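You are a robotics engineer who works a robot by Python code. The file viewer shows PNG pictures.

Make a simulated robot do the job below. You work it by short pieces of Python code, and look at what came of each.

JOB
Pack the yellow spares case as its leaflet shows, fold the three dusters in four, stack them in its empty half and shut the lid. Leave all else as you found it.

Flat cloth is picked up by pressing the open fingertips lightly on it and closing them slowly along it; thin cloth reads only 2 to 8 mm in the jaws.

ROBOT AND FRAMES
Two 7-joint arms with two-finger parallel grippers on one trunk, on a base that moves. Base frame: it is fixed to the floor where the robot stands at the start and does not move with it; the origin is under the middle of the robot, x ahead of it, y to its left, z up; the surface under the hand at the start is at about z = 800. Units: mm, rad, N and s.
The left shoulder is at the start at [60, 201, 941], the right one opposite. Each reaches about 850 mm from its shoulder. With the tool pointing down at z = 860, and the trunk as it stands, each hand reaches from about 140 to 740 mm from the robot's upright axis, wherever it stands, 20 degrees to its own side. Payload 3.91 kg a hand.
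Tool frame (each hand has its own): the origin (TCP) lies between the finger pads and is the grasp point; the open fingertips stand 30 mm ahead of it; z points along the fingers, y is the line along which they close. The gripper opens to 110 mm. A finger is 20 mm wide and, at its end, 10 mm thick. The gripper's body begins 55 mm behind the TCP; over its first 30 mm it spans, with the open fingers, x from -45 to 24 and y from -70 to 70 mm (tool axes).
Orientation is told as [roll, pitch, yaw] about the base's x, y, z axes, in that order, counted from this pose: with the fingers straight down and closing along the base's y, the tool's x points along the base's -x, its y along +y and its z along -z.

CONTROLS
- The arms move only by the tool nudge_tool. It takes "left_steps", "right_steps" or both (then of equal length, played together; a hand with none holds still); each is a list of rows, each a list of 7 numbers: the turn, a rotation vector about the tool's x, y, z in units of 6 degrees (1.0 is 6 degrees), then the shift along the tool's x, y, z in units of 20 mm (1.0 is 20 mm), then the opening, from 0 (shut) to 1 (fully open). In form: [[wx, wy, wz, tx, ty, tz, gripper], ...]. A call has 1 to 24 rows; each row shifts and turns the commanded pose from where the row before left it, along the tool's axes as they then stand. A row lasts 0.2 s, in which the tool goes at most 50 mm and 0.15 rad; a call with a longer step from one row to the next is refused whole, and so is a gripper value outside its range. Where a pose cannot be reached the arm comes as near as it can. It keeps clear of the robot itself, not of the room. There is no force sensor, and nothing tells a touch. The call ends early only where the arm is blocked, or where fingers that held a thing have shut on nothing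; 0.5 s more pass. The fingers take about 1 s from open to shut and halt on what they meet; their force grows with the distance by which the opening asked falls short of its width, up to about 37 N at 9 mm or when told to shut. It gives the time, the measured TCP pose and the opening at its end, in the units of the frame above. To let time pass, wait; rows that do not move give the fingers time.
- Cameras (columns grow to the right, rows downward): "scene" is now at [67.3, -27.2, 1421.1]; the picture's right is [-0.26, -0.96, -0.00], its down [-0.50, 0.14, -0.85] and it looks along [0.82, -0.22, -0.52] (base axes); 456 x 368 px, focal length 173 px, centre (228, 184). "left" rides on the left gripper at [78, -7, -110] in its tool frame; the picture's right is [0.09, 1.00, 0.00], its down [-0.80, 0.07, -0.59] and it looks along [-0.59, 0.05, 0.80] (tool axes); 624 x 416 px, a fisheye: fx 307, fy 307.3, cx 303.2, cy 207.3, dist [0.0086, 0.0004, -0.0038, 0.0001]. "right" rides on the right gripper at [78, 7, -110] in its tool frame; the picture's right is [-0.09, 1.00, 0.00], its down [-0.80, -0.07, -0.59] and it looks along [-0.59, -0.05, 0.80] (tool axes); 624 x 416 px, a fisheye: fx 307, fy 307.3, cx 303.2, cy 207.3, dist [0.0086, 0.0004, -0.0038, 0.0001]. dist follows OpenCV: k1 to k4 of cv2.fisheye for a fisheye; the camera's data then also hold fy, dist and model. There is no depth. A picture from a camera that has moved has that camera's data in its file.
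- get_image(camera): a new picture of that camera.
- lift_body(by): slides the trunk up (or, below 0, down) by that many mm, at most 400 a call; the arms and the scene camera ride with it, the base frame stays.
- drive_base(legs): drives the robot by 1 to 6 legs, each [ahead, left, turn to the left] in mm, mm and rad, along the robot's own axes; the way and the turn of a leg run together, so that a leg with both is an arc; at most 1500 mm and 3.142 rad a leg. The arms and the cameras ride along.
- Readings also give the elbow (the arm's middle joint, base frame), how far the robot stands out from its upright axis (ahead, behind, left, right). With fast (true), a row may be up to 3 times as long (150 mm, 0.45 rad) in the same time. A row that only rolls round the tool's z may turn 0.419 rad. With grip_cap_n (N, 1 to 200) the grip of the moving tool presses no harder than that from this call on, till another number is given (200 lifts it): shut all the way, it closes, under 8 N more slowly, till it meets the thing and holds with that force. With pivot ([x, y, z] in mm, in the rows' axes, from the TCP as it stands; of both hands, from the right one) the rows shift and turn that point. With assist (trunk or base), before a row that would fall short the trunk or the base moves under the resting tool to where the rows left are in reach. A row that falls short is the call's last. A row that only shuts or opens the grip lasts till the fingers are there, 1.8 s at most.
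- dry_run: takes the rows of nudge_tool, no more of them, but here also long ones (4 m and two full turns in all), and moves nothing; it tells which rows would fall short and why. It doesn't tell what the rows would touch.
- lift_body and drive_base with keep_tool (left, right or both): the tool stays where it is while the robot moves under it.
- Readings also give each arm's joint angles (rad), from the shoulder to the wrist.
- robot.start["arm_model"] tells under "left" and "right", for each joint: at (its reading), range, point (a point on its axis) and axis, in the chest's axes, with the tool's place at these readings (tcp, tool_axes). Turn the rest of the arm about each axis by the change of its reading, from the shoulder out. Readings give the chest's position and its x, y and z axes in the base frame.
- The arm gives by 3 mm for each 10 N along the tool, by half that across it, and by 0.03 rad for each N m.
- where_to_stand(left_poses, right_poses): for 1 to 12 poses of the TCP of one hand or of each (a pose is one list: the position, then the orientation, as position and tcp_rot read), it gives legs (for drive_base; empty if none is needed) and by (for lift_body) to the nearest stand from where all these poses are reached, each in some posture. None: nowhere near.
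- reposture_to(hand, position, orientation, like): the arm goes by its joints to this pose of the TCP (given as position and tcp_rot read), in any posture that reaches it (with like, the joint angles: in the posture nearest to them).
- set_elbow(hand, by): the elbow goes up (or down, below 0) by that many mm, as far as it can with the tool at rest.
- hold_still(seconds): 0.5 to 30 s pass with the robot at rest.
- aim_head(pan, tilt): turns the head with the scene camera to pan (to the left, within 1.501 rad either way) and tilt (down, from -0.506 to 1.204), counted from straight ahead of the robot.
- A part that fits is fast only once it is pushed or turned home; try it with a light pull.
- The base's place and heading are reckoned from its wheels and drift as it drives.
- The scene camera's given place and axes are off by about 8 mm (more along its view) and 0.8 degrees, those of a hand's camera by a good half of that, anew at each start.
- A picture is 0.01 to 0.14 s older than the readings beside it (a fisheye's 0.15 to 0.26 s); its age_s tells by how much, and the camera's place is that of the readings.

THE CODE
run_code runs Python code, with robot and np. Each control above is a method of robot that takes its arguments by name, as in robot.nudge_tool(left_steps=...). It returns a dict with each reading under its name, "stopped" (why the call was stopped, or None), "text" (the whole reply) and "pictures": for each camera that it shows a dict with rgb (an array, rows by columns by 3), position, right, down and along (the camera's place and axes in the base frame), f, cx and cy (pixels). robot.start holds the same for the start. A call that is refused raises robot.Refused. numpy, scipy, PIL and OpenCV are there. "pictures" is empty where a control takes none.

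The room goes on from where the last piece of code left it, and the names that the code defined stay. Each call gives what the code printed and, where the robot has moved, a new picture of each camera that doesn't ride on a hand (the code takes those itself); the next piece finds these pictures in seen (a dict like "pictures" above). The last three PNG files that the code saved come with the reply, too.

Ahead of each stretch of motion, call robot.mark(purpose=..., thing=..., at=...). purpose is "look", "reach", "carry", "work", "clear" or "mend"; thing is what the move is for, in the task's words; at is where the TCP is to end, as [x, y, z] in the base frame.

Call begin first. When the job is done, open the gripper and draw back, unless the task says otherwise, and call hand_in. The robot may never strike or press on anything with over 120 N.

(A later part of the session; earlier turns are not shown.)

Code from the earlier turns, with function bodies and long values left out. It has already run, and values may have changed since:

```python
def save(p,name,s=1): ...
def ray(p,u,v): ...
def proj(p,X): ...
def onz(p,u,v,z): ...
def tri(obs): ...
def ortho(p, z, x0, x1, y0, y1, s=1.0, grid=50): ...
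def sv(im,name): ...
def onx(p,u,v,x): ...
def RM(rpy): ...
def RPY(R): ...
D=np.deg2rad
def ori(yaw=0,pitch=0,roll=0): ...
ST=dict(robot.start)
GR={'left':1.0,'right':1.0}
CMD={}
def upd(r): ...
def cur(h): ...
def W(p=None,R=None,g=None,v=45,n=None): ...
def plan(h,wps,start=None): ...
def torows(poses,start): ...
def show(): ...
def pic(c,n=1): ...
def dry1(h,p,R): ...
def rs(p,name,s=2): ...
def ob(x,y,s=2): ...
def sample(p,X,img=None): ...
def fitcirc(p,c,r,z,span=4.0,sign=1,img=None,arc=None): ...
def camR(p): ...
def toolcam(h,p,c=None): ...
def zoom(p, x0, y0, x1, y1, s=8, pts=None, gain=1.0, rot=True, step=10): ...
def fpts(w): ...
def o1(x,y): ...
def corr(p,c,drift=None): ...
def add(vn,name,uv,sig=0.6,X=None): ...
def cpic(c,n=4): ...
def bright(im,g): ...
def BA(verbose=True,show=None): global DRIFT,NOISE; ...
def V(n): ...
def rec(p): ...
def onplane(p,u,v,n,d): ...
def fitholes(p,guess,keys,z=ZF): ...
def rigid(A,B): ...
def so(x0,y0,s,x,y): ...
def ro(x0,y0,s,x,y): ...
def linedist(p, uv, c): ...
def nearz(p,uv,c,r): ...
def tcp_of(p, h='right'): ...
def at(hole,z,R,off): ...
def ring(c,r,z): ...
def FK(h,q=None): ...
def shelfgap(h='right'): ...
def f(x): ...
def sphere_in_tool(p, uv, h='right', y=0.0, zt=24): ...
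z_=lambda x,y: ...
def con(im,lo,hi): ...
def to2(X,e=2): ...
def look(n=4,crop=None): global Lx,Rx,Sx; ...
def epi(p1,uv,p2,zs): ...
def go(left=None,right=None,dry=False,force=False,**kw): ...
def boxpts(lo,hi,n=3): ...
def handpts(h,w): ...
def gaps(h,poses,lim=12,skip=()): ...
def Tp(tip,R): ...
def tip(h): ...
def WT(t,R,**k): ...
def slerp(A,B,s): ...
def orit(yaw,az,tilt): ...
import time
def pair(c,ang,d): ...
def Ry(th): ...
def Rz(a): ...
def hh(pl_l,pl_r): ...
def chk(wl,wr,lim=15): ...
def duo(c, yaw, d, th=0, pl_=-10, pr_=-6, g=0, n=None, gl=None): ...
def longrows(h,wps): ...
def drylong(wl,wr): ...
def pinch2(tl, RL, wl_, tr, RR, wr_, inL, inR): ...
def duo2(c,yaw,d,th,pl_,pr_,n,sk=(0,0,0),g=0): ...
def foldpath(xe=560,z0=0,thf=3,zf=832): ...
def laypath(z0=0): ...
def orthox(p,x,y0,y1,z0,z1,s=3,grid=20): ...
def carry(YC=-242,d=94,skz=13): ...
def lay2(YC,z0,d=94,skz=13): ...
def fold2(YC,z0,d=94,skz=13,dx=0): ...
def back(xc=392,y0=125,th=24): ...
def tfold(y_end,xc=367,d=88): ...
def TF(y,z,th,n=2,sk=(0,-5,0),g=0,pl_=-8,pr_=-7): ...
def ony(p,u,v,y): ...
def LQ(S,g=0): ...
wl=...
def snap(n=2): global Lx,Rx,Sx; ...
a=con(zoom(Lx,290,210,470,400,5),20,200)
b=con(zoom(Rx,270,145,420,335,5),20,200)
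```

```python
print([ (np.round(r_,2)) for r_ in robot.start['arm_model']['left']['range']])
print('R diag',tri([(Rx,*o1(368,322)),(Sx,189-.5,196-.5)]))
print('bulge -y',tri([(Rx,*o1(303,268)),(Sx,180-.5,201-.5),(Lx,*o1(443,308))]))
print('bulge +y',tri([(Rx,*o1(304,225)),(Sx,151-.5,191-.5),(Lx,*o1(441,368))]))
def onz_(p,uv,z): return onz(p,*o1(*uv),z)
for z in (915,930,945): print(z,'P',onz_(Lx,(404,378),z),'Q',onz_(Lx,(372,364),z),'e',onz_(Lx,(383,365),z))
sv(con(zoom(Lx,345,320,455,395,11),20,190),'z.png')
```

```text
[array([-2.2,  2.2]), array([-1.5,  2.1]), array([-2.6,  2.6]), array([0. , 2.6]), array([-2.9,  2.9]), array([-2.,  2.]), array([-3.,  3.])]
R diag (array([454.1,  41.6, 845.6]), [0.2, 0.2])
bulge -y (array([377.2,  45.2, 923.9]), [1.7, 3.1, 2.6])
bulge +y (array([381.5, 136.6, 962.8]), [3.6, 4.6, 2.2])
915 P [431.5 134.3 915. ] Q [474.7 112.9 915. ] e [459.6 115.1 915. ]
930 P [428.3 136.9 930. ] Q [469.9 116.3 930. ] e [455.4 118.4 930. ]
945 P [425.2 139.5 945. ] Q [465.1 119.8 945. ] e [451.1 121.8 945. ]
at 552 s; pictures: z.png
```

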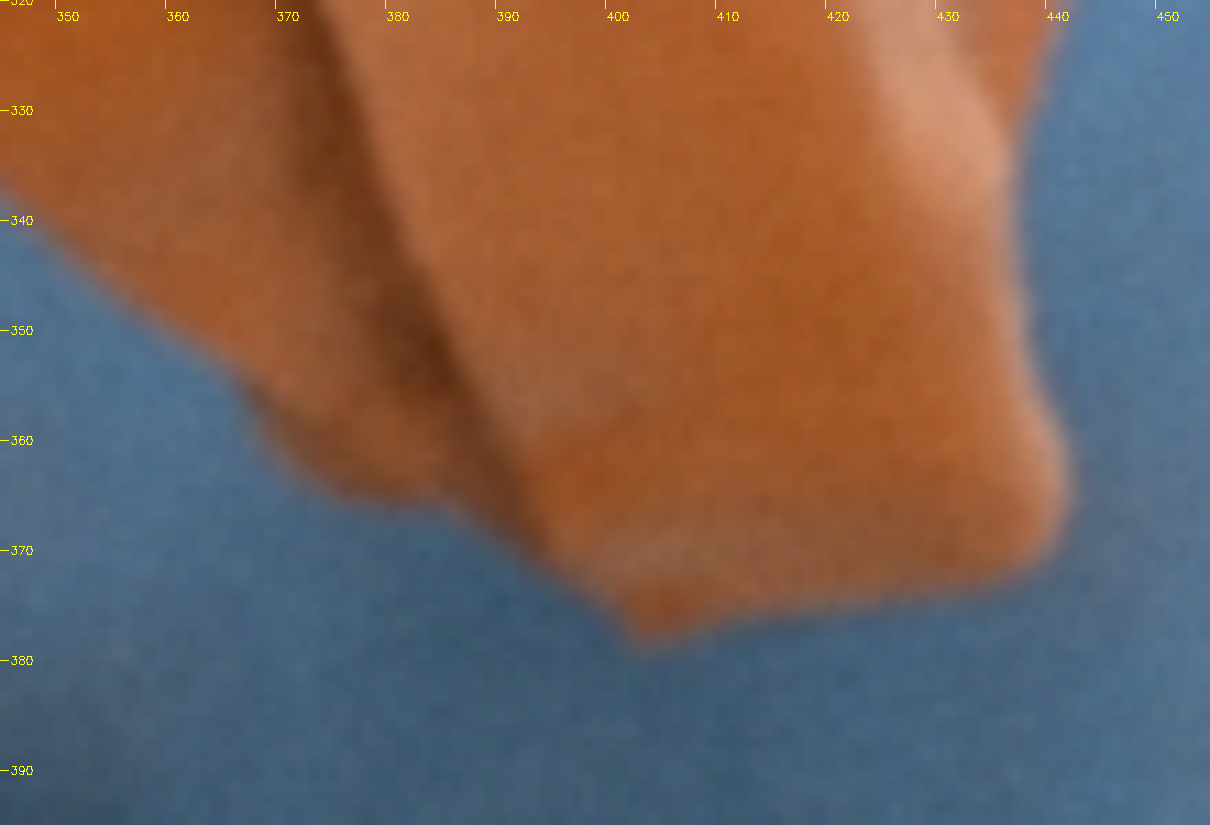

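```python
t1=np.array([425,130,1192.])
pre=plan('left',[WT(t1,orit(-90,0,14),g=0,n=3)],CMD['left'])
N=16; tot=215
s=(np.arange(1,N+1)/N); prof=s-np.sin(2*np.pi*s)/(2*np.pi)*0.75
poses=pre+[(Tp(t1,orit(-90+tot*a,0,14)),orit(-90+tot*a,0,14),0) for a in prof]
rows=torows(poses,CMD['left'])
print(np.round(rows,2)[[0,3,10,11,18]])
print(gaps('left',poses,lim=50))
print(robot.dry_run(left_steps=rows)['text'])
```

```text
[[ 0.7  0.3  0.   0.2  0.2  0.   0. ]
 [-0.   0.  -0.6  0.   0.   0.   0. ]
 [ 0.   0.  -3.9  0.   0.   0.   0. ]
 [ 0.  -0.  -3.9  0.   0.   0.   0. ]
 [-0.   0.  -0.6  0.   0.   0.   0. ]]
{}
every row is in reach
at 552 s; pictures: scene
```

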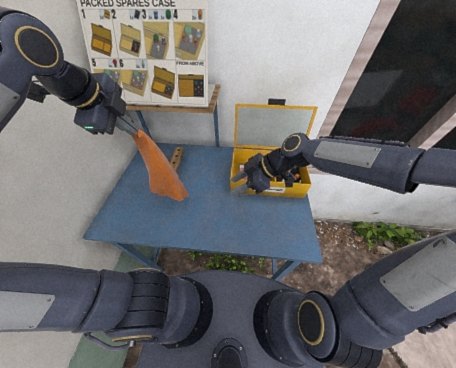

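```python
robot.mark(purpose='work',thing='orange duster',at=[418,130,1221])
r=upd(robot.nudge_tool(left_steps=rows)); print(r['stopped']); CMD['left']=poses[-1][:2]; GR['left']=0
upd(robot.hold_still(seconds=4))
show()
snap(3)
rs(Lx,'l.png'); sv(con(zoom(Rx,260,145,420,345,5),20,200),'r.png'); sv(con(zoom(Sx,110,110,200,215,10,rot=False),20,200),'s.png')
```

```text
None
left [ 416.5  128.6 1220.6] [-11.9   8.  123.9] w 2.3 elbow [112.0, -38.0, 1340.0] q [1.866, -0.55, 1.18, 1.292, 0.38, 1.618, 1.611]
right [ 398.6 -170.7 1026. ] [  0.  -44.8  90.2] w 42.6 elbow [183.0, -500.0, 1303.0] q [0.089, 0.379, 0.527, 1.894, 0.307, 0.777, -1.395]
t 559.8 base [2.1, -180.1, -0.0] chest [1.8, -179.4, 1011.1]
at 560 s; pictures: scene, l.png, r.png, s.png
```

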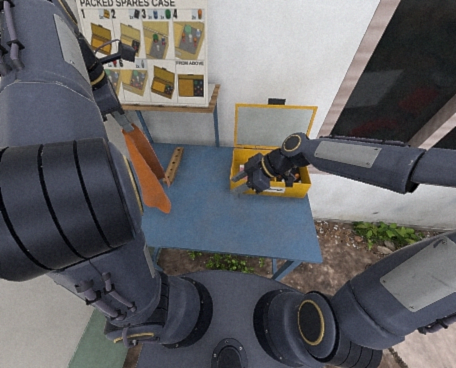

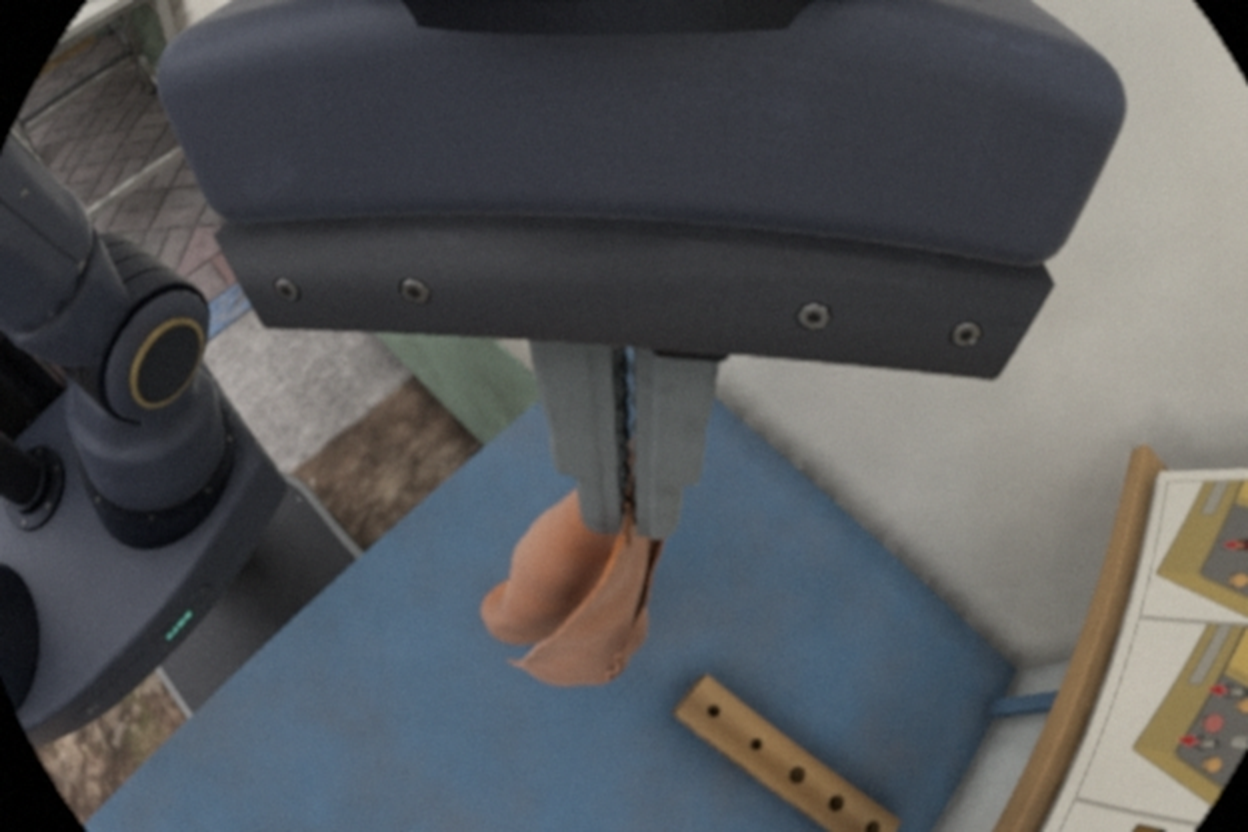

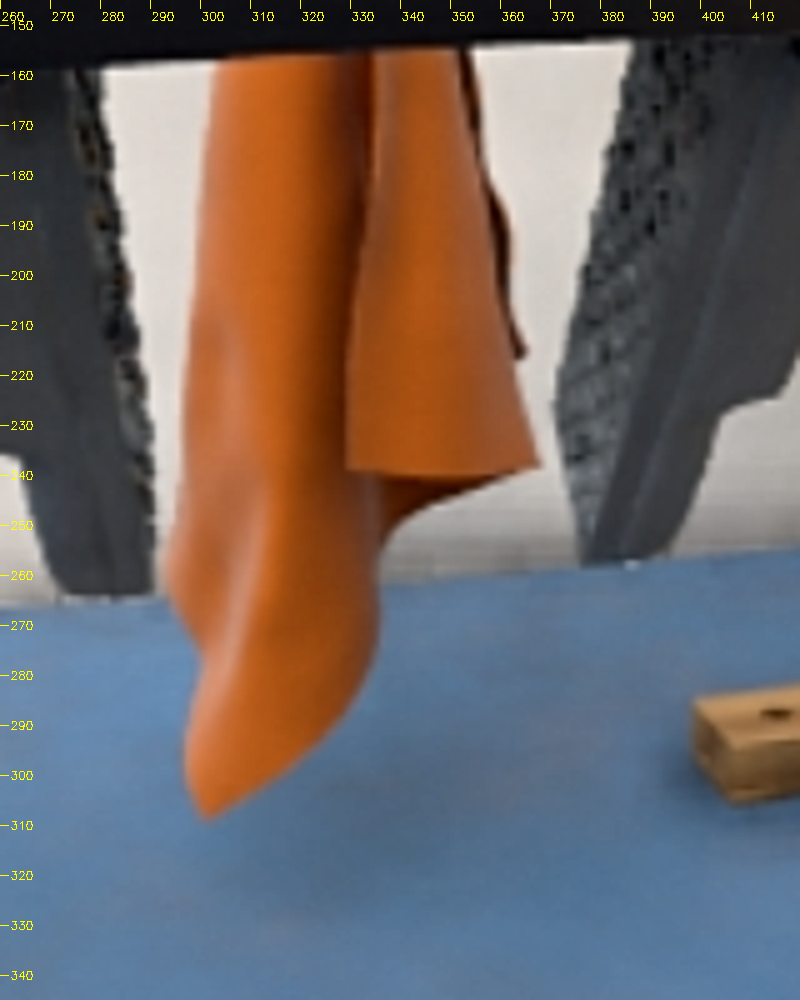

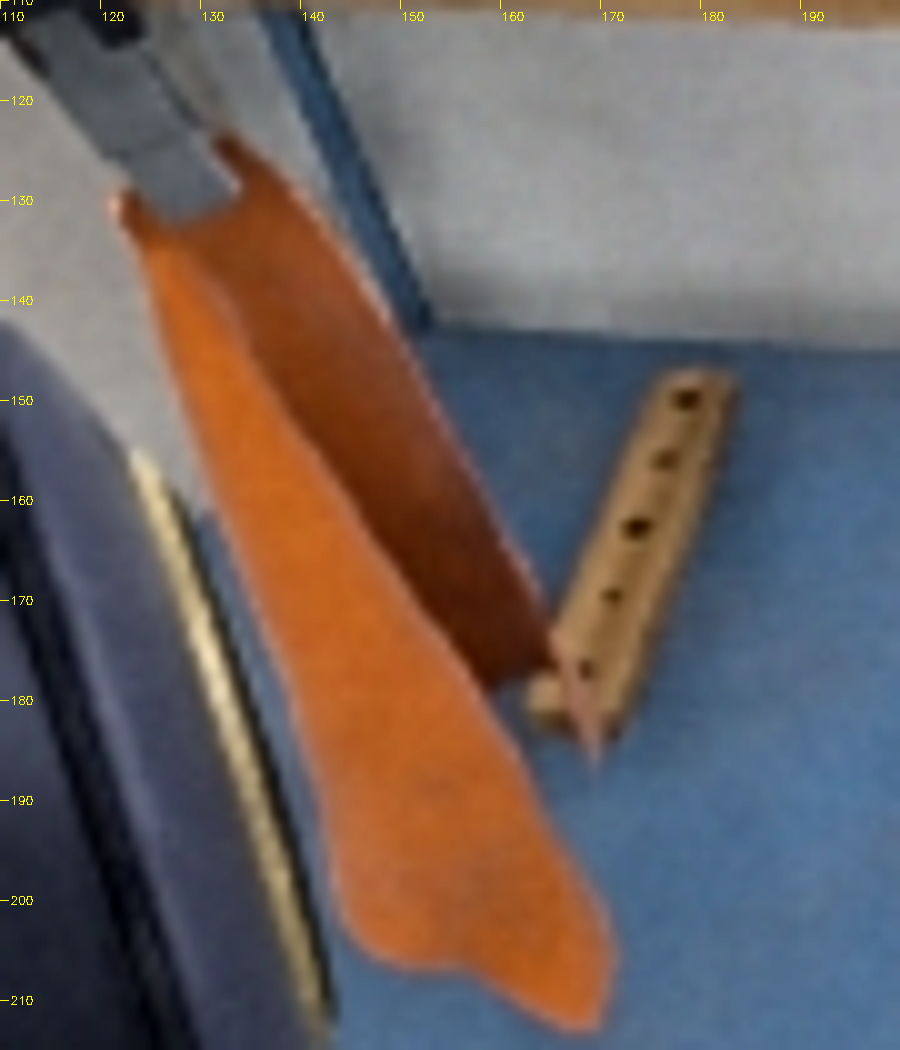

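```python
snap(3)
a=con(zoom(Lx,230,235,345,355,8),20,220)
sv(a,'l.png'); sv(con(zoom(Rx,285,150,385,260,8),20,200),'r.png')
Q,e=tri([(Rx,*o1(329.5,239)),(Sx,169.7-.5,187.2-.5),(Lx,*o1(254,330))]); print('Q',Q,e)
print('fold',tri([(Rx,*o1(368,238)),(Lx,*o1(305,340))]))
print('P',tri([(Rx,*o1(364.5,216)),(Lx,*o1(331,270))]))
print('R',tri([(Rx,*o1(301.5,309)),(Sx,168.5-.5,213.3-.5)]))
print('tipL',tip('left'),np.linalg.norm(Q-tip('left')))
```

```text
Q [415.9  86.9 949.1] [2.7, 2.6, 1.7]
fold (array([472.5, 125.1, 935.6]), [0.3, 0.3])
P (array([459.3, 210. , 955.7]), [24.6, 24.6])
R (array([367.8, 105.9, 839.7]), [0.2, 0.2])
tipL [ 423.9  128.7 1191.5] 246.10155722009486
at 560 s; pictures: l.png, r.png
```

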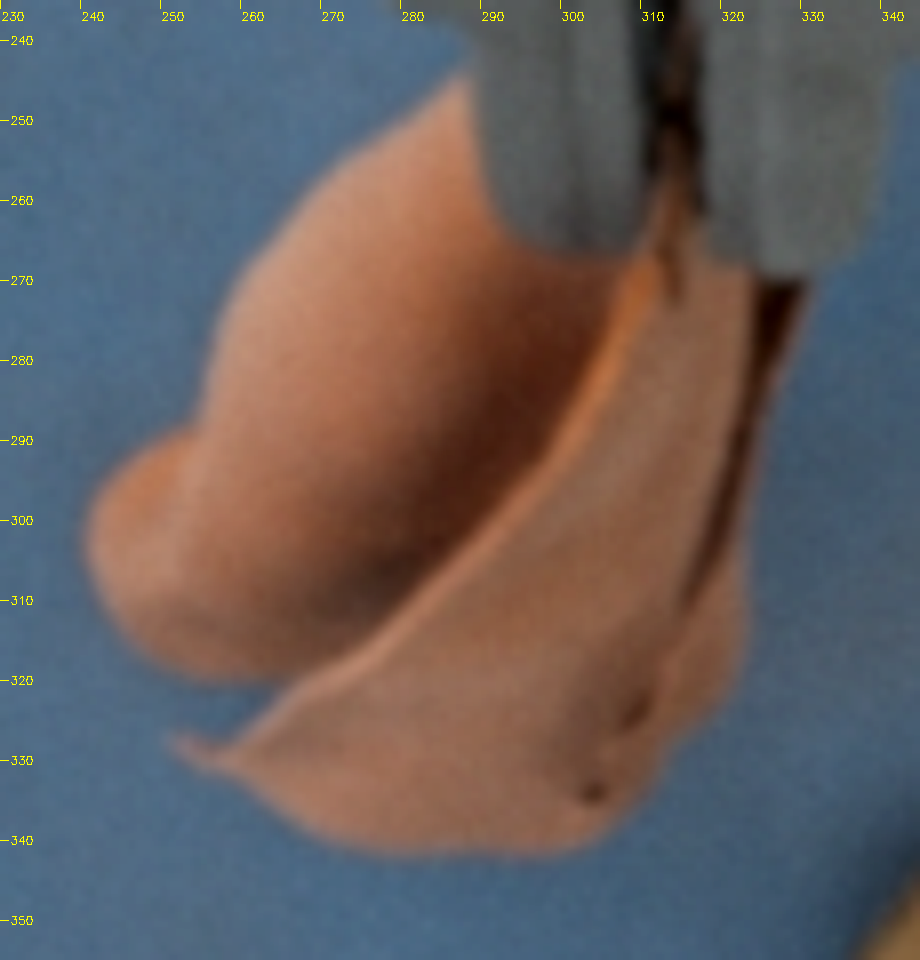

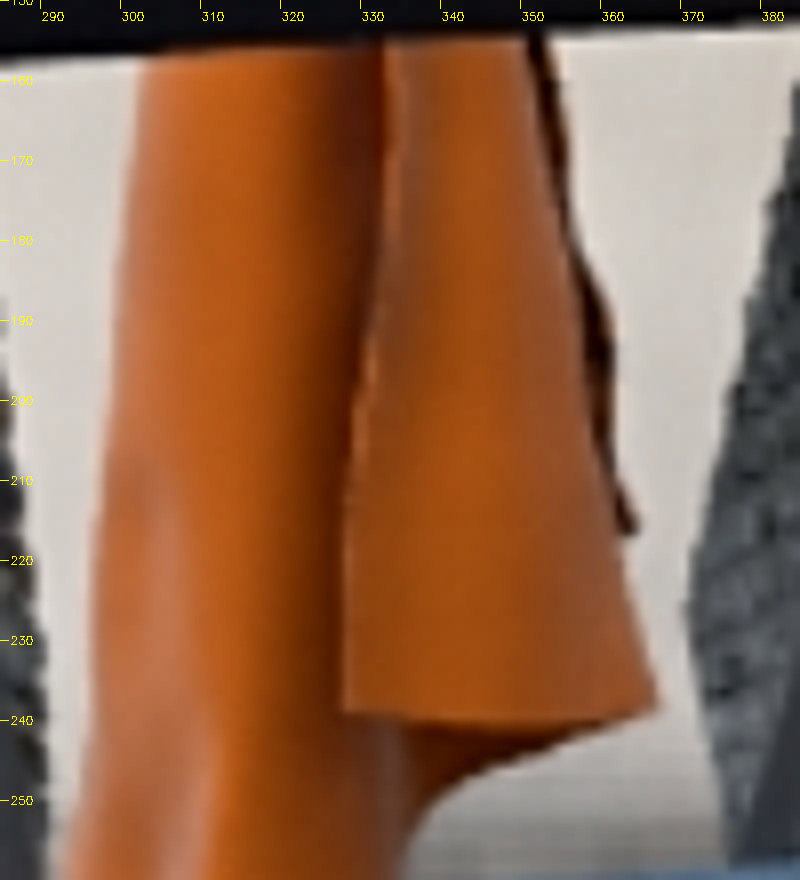

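```python
for uv in [(251,327),(258,331),(268,339),(280,342),(300,341)]: print(uv,onz_(Lx,uv,946))
for uv in [(241,303),(250,317),(265,320)]: print('main',uv,onz_(Lx,uv,950),onz_(Lx,uv,870))
for uv in [(254,288),(260,268),(280,250)]: print('main2',uv,onz_(Lx,uv,950))
az=33; Rc=ori(az,-79,0); f=Rc[:,2]
Q=np.array([414,87,949.]); tg=Q+19*np.array([np.cos(D(22)),np.sin(D(22)),0])+[0,0,10]
pre=tg-75*f
wr=[WT([375,-60,992],ori(62,-62,0),g=34/110,n=5),WT(pre,Rc,g=30/110,n=5)]
print(tg,pre,gaps('right',plan('right',wr),lim=50)); go(right=wr,dry=True,cmd=True)
print(drylong(None,wr+[WT(tg,Rc,g=0.3)]))
```

```text
(251, 327) [410.9  88.7 946. ]
(258, 331) [420.7  91.2 946. ]
(268, 339) [436.8  92.5 946. ]
(280, 342) [450.3 100.1 946. ]
(300, 341) [468.  118.4 946. ]
main (241, 303) [380.8 101.6 950. ] [369.  108.1 870. ]
main (250, 317) [401.4  96.9 950. ] [393.9 102.3 870. ]
main (265, 320) [417.5 107.4 950. ] [413.2 115.1 870. ]
main2 (254, 288) [378.6 127.6 950. ]
main2 (260, 268) [365.2 152.4 950. ]
main2 (280, 250) [366.3 189.6 950. ]
[431.6  94.1 959. ] [369.9  54.  973.3] {}
rows 10 every row is in reach
every row is in reach
at 560 s; pictures: scene
```

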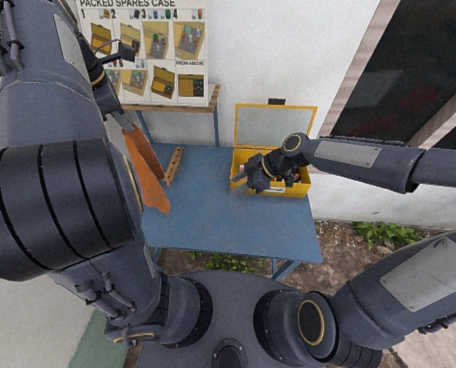

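```python
az=25; Rc=ori(az,-79,0); f=Rc[:,2]
tg=np.array([432,90,959.]); pre=tg-72*f
wr=[WT([372,-55,992],ori(58,-62,0),g=32/110,n=5),WT(pre,Rc,g=26/110,n=5)]
robot.mark(purpose='reach',thing='orange duster',at=[float(x) for x in Tp(tg,Rc)])
go(right=wr,cmd=True)
snap(3)
rs(Lx,'l.png'); rs(Rx,'r.png'); sv(con(zoom(Sx,110,110,230,235,8,rot=False),20,200),'s.png')
print(tip('right'))
```

```text
Traceback (most recent call last):
  File "code252", line 5, in <module>
    go(right=wr,cmd=True)
    ~~^^^^^^^^^^^^^^^^^^^
  File "code75", line 9, in go
    if 'every row is in reach' not in r['text']: raise RuntimeError('not moved: '+r['text'])
                                                 ^^^^^^^^^^^^^^^^^^^^^^^^^^^^^^^^^^^^^^^^^^^
RuntimeError: not moved: right hand would fall short: row 10 (row 10: the arm would meet the other arm; short by 5.0 mm and 0.035 rad; the last pose is in reach with the trunk moved by -50.0 mm; with assist the robot looks for a place from which the rows are in reach)
at 560 s; pictures: scene
```

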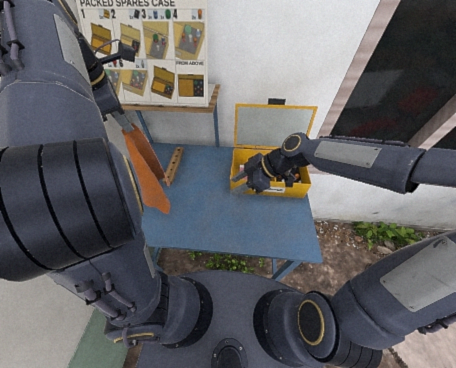

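```python
az=31; Rc=ori(az,-79,0); f=Rc[:,2]
pre=tg-60*f
wr=[WT([385,-55,992],ori(60,-62,0),g=32/110,n=5),WT(pre,Rc,g=26/110,n=5)]
go(right=wr,cmd=True)
snap(3)
rs(Lx,'l.png'); rs(Rx,'r.png'); sv(con(zoom(Sx,110,110,230,235,8,rot=False),20,200),'s.png')
print(tip('right'))
```

```text
rows 10
left [ 416.1  129.8 1220.8] [-11.9   8.1 123.9] w 2.3 elbow [112.0, -38.0, 1340.0] q [1.864, -0.548, 1.178, 1.29, 0.379, 1.621, 1.611]
right [354.2  45.1 975.7] [ -0.3 -78.7  31.4] w 25.5 elbow [337.0, -279.0, 1174.0] q [-0.508, 1.216, 0.841, 2.028, 0.55, -1.538, -1.04]
t 562.9 base [2.1, -180.1, -0.0] chest [1.9, -178.8, 1010.5]
[379.4  60.3 969.8]
at 563 s; pictures: scene, l.png, r.png, s.png
```

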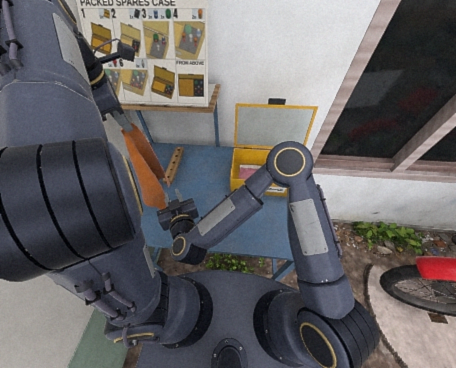

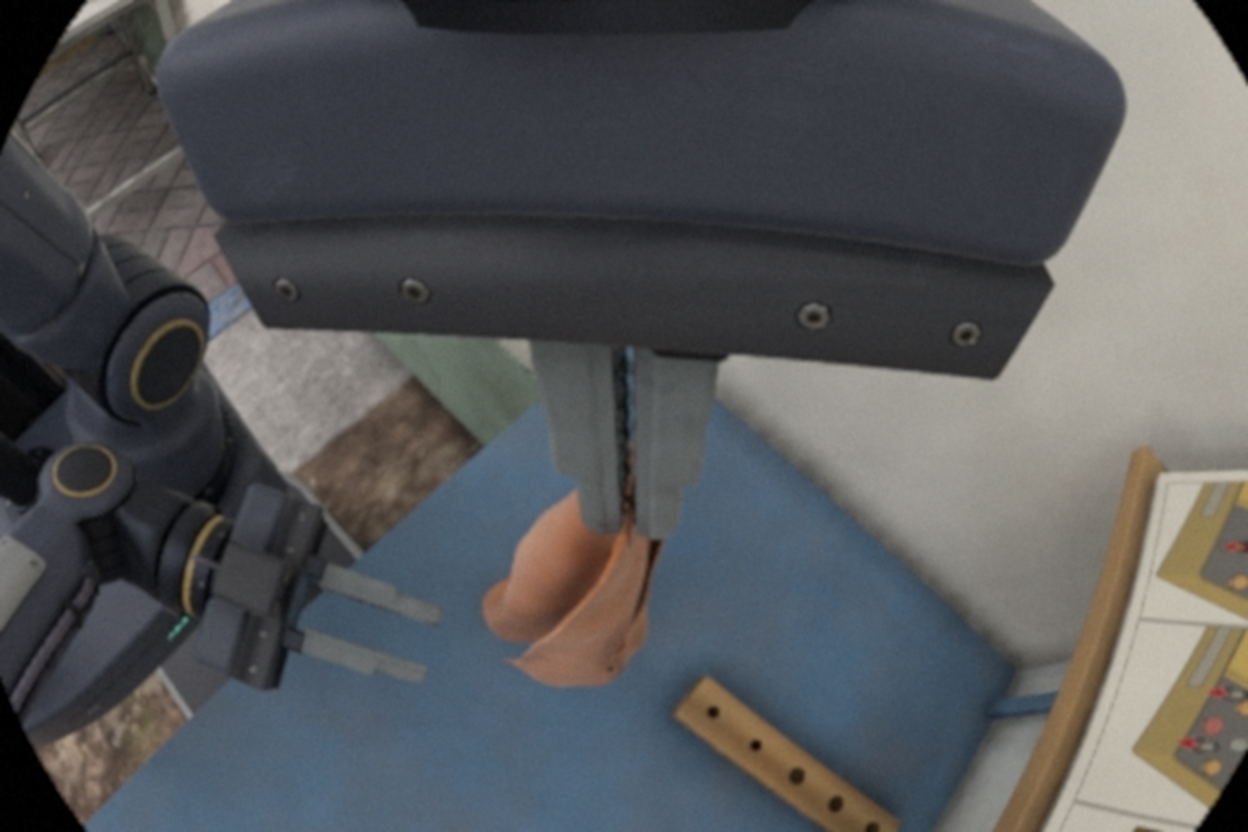

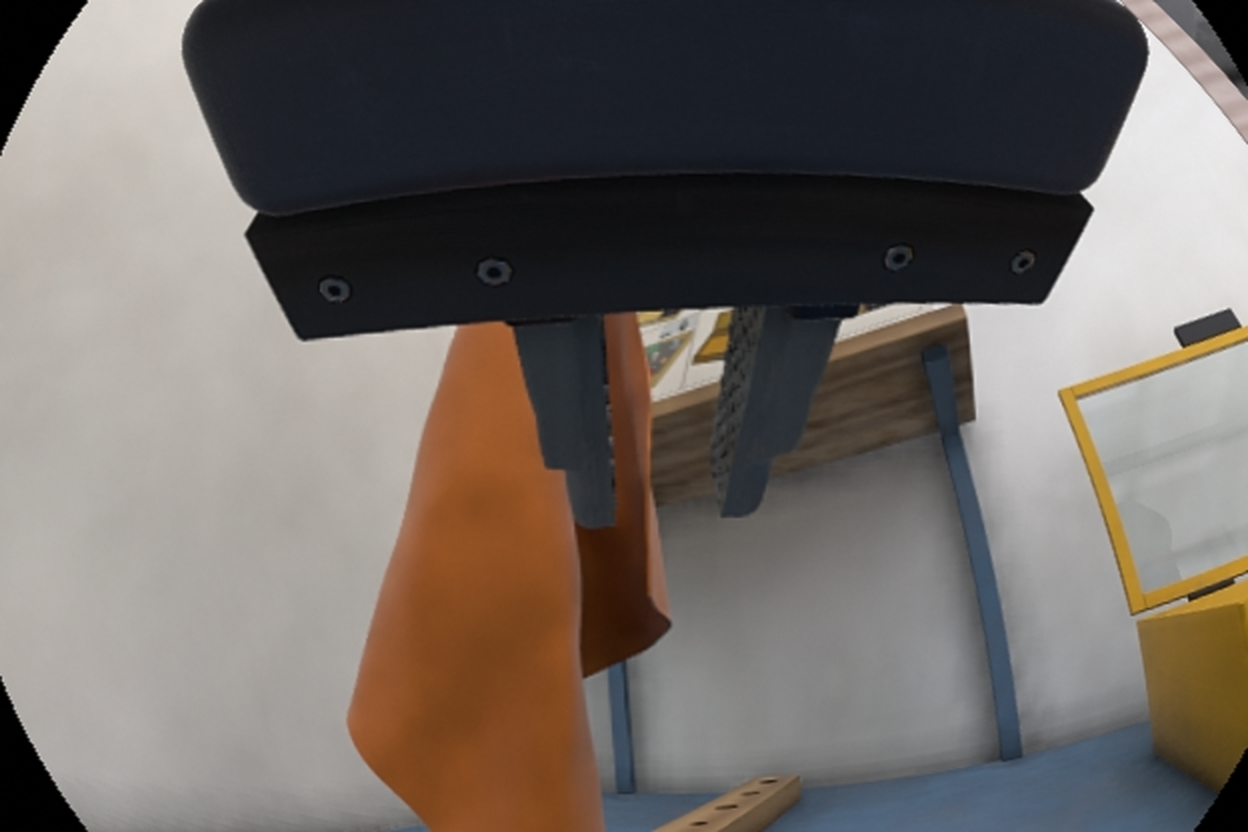

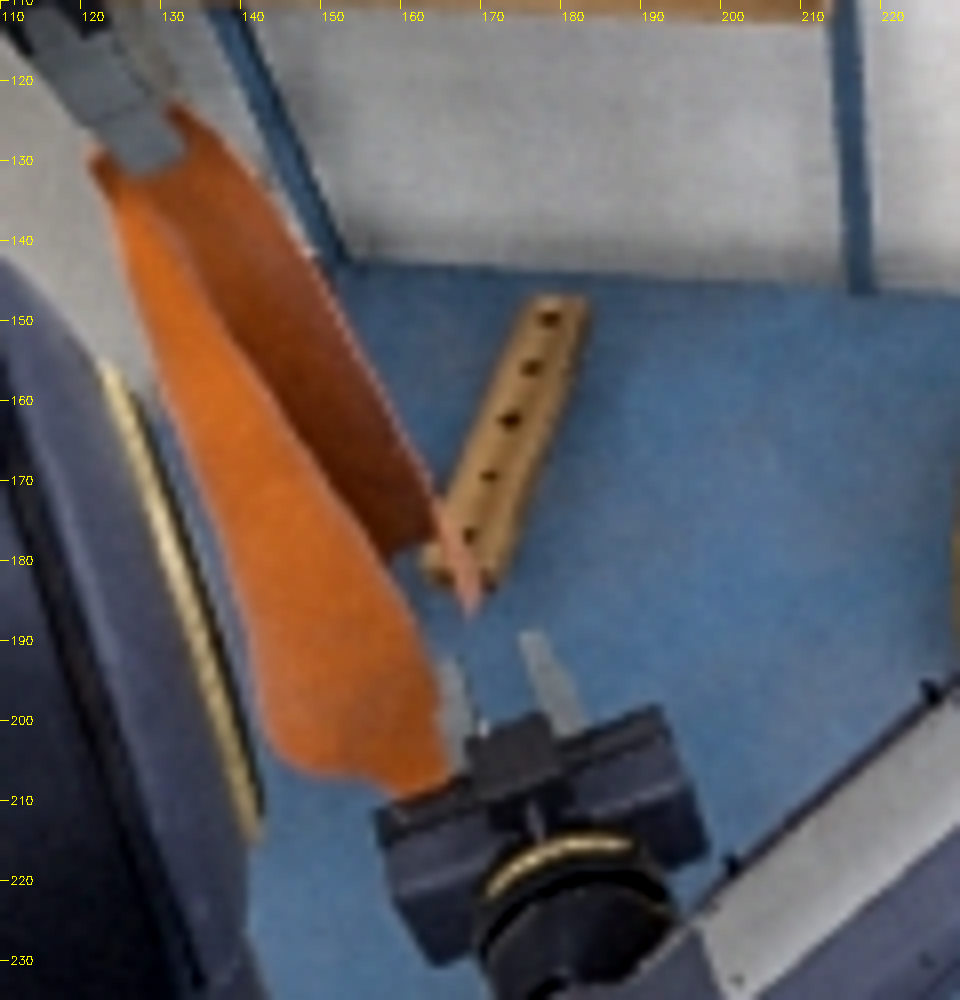

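```python
sv(con(zoom(Rx,280,200,380,345,7),10,180),'r.png')
Q,e=tri([(Rx,*ob(648,598)),(Sx,168.8-.5,187.2-.5),(Lx,*ob(503,657))]); print(Q,e)
Q2,e=tri([(Rx,*ob(648,598)),(Lx,*ob(503,657))]); print(Q2,e)
p,R=cur('right'); print('tool',R.T@(Q-p),R.T@(Q2-p))
# check of the left camera against the right fingertips
w=ST['right_width']
for sgn in (1,-1):
    X=p+R@np.array([-10,sgn*(w/2+5),30]); uv=proj(Lx,X); print(2*(623.5-uv[0]),2*(415.5-uv[1]))
```

```text
[414.3  88.6 950.1] [1.2, 2.1, 2.1]
[412.7  88.4 948.7] [0.9, 0.9]
tool [10.7  6.2 77.5] [12.3  6.9 76.3]
438.05295359889635 618.9786587277816
423.4385405377966 676.929600026031
at 563 s; pictures: r.png
```

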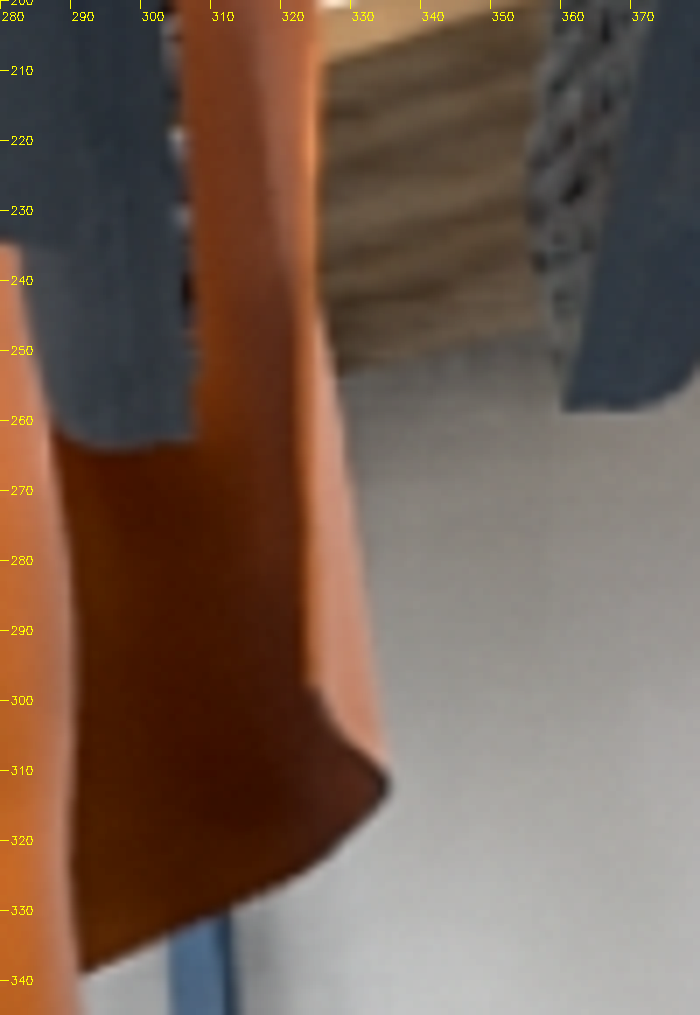

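```python
p,R=CMD['right']
p1=p+R@np.array([-0.5,3.5,30]); p2=p+R@np.array([-1,3,65])
wr=[W(p1,R,g=22/110,n=2),W(p2,R,g=22/110,n=3),W(p2,R,g=22/110,n=1)]
go(right=wr,cmd=True,quiet=True)
Rx=cpic('right',2); Lx=cpic('left',2)
sv(np.hstack([con(zoom(Rx,270,200,390,330,6),10,180),con(zoom(Lx,200,250,320,380,6),20,220)]),'z.png')
```

```text
at 566 s; pictures: scene, z.png
```

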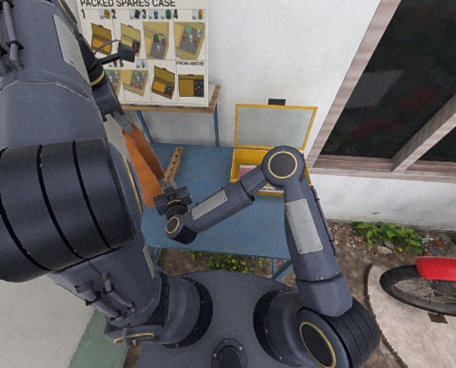

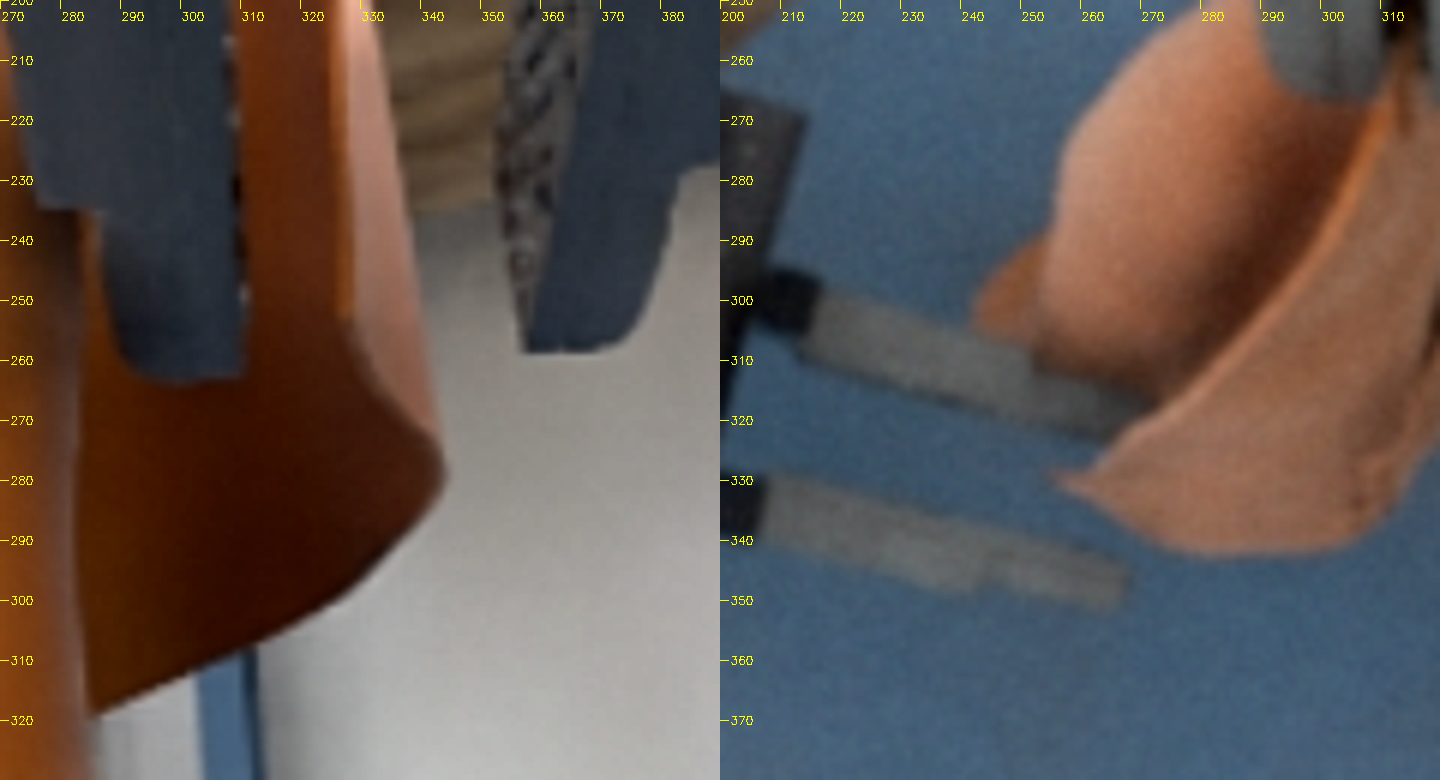

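```python
go(right=[W(p2,R,g=0,n=1)],cmd=True)
Rx=cpic('right',2); Lx=cpic('left',2)
sv(np.hstack([con(zoom(Rx,270,200,390,330,6),10,180),con(zoom(Lx,200,250,320,380,6),20,220)]),'z.png')
print(tip('left'),tip('right'),np.linalg.norm(tip('left')-tip('right')))
```

```text
rows 1
left [ 416.   130.2 1220.8] [-11.9   8.1 123.9] w 2.3 elbow [112.0, -38.0, 1341.0] q [1.862, -0.548, 1.176, 1.295, 0.379, 1.616, 1.609]
right [408.1  80.9 963.9] [  0.1 -78.8  31.1] w 1.9 elbow [346.0, -274.0, 1155.0] q [-0.487, 1.281, 0.787, 1.826, 0.475, -1.37, -1.091]
t 567.1 base [2.1, -180.1, -0.0] chest [2.1, -178.5, 1012.0]
[ 423.4  130.2 1191.7] [433.3  96.2 958.1] 236.34933989526237
at 567 s; pictures: scene, z.png
```

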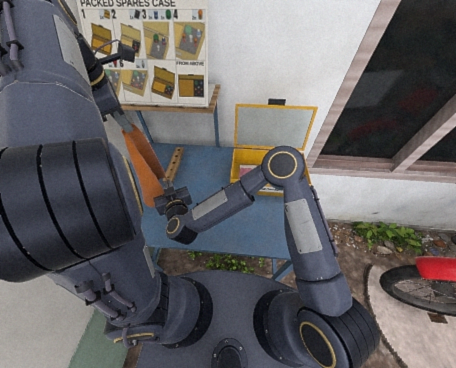

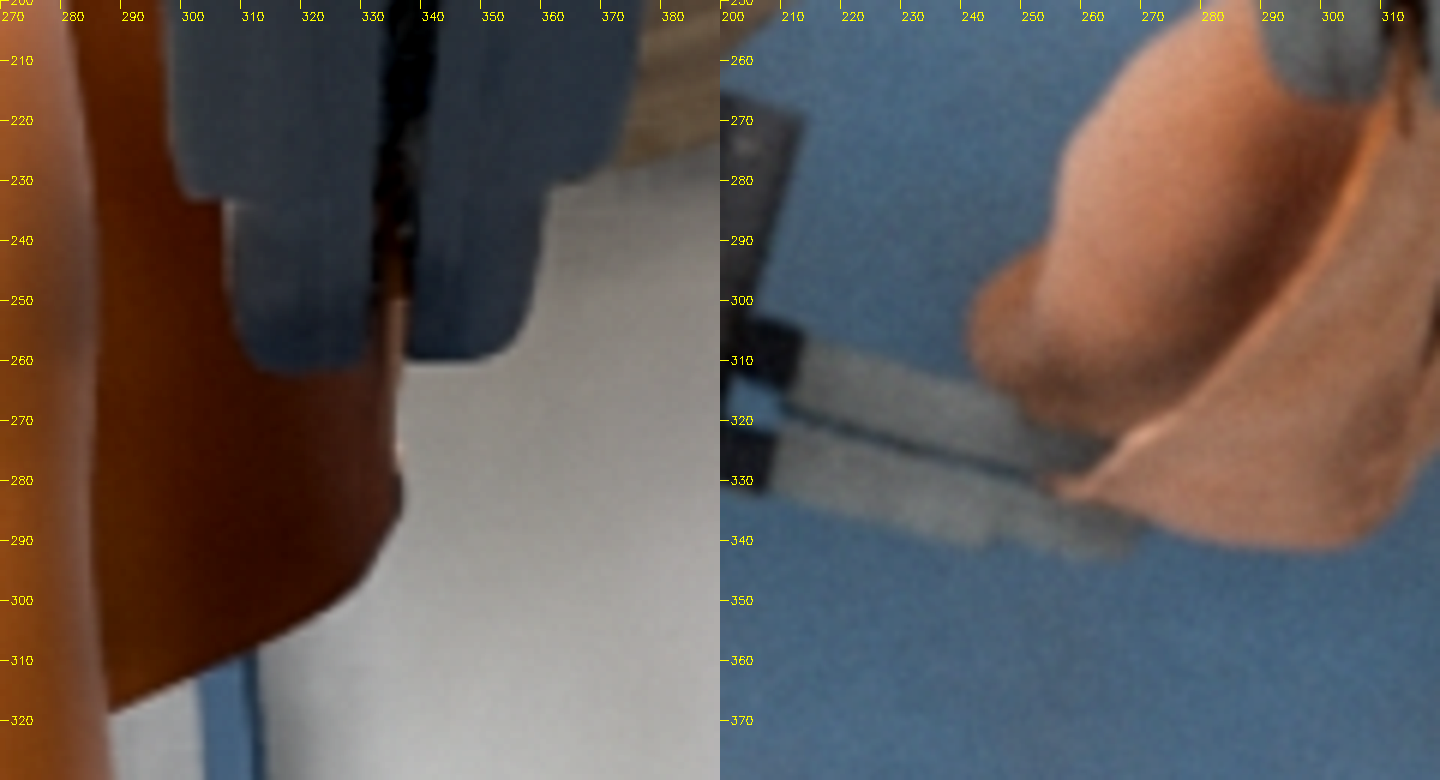

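```python
wl=[];wr=[]
for c,ang,d_,dx,RLw,RRw,n in [((418,92,1078),-62,232,8,orit(115,-30,18),ori(46,-62,0),4),((403,66,1088),-40,231,5,orit(105,-55,23),ori(62,-44,0),4),((388,44,1094),-20,231,2,orit(97,-75,28),ori(78,-26,0),4),((372,24,1088),0,231,0,orit(90,-90,32),ori(90,-8,0),4)]:
    a,b=pair(c,ang,d_); a=a-[dx/2,0,0]; b=b+[dx/2,0,0]
    wl.append(WT(a,RLw,g=0,n=n)); wr.append(WT(b,RRw,g=0,n=n))
chk(wl,wr,50)
a,b=plan('left',wl),plan('right',wr)
print([round(float(np.linalg.norm((p+30*R[:,2])-(q+30*Q_[:,2]))),0) for (p,R,g),(q,Q_,k) in zip(a,b)])
go(left=wl,right=wr,dry=True,cmd=True)
```

```text
n 16 16 L {} R {} hands (166.6, 4)
[233.0, 231.0, 231.0, 232.0, 229.0, 227.0, 228.0, 231.0, 228.0, 227.0, 228.0, 231.0, 228.0, 227.0, 228.0, 231.0]
rows 16 every row is in reach
at 567 s; pictures: scene
```

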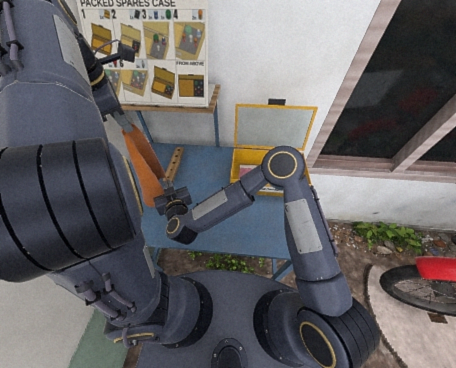

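```python
robot.mark(purpose='work',thing='orange duster',at=[372,155,1113])
go(left=wl,right=wr,cmd=True)
time.sleep(2)
look(5)
rs(Lx,'l.png'); rs(Rx,'r.png'); sv(orthox(Sx,372,-150,200,780,1140),'s.png')
print(tip('left'),tip('right'))
```

```text
rows 16
left [ 370.4  155.6 1113.4] [-0.4 31.9 89.7] w 2.3 elbow [66.0, 186.0, 1307.0] q [1.508, 0.157, 1.255, 1.491, 0.052, 1.646, 1.321]
right [ 370.2  -95.1 1117.5] [ 0.  -7.9 90. ] w 1.9 elbow [126.0, -321.0, 1337.0] q [-1.194, 0.569, -0.546, 1.351, 0.124, 1.433, -0.902]
t 572.5 base [2.1, -180.1, -0.0] chest [1.6, -178.3, 1011.3]
[ 370.5  139.7 1087.9] [ 370.2  -91.  1087.8]
at 574 s; pictures: scene, l.png, r.png, s.png
```

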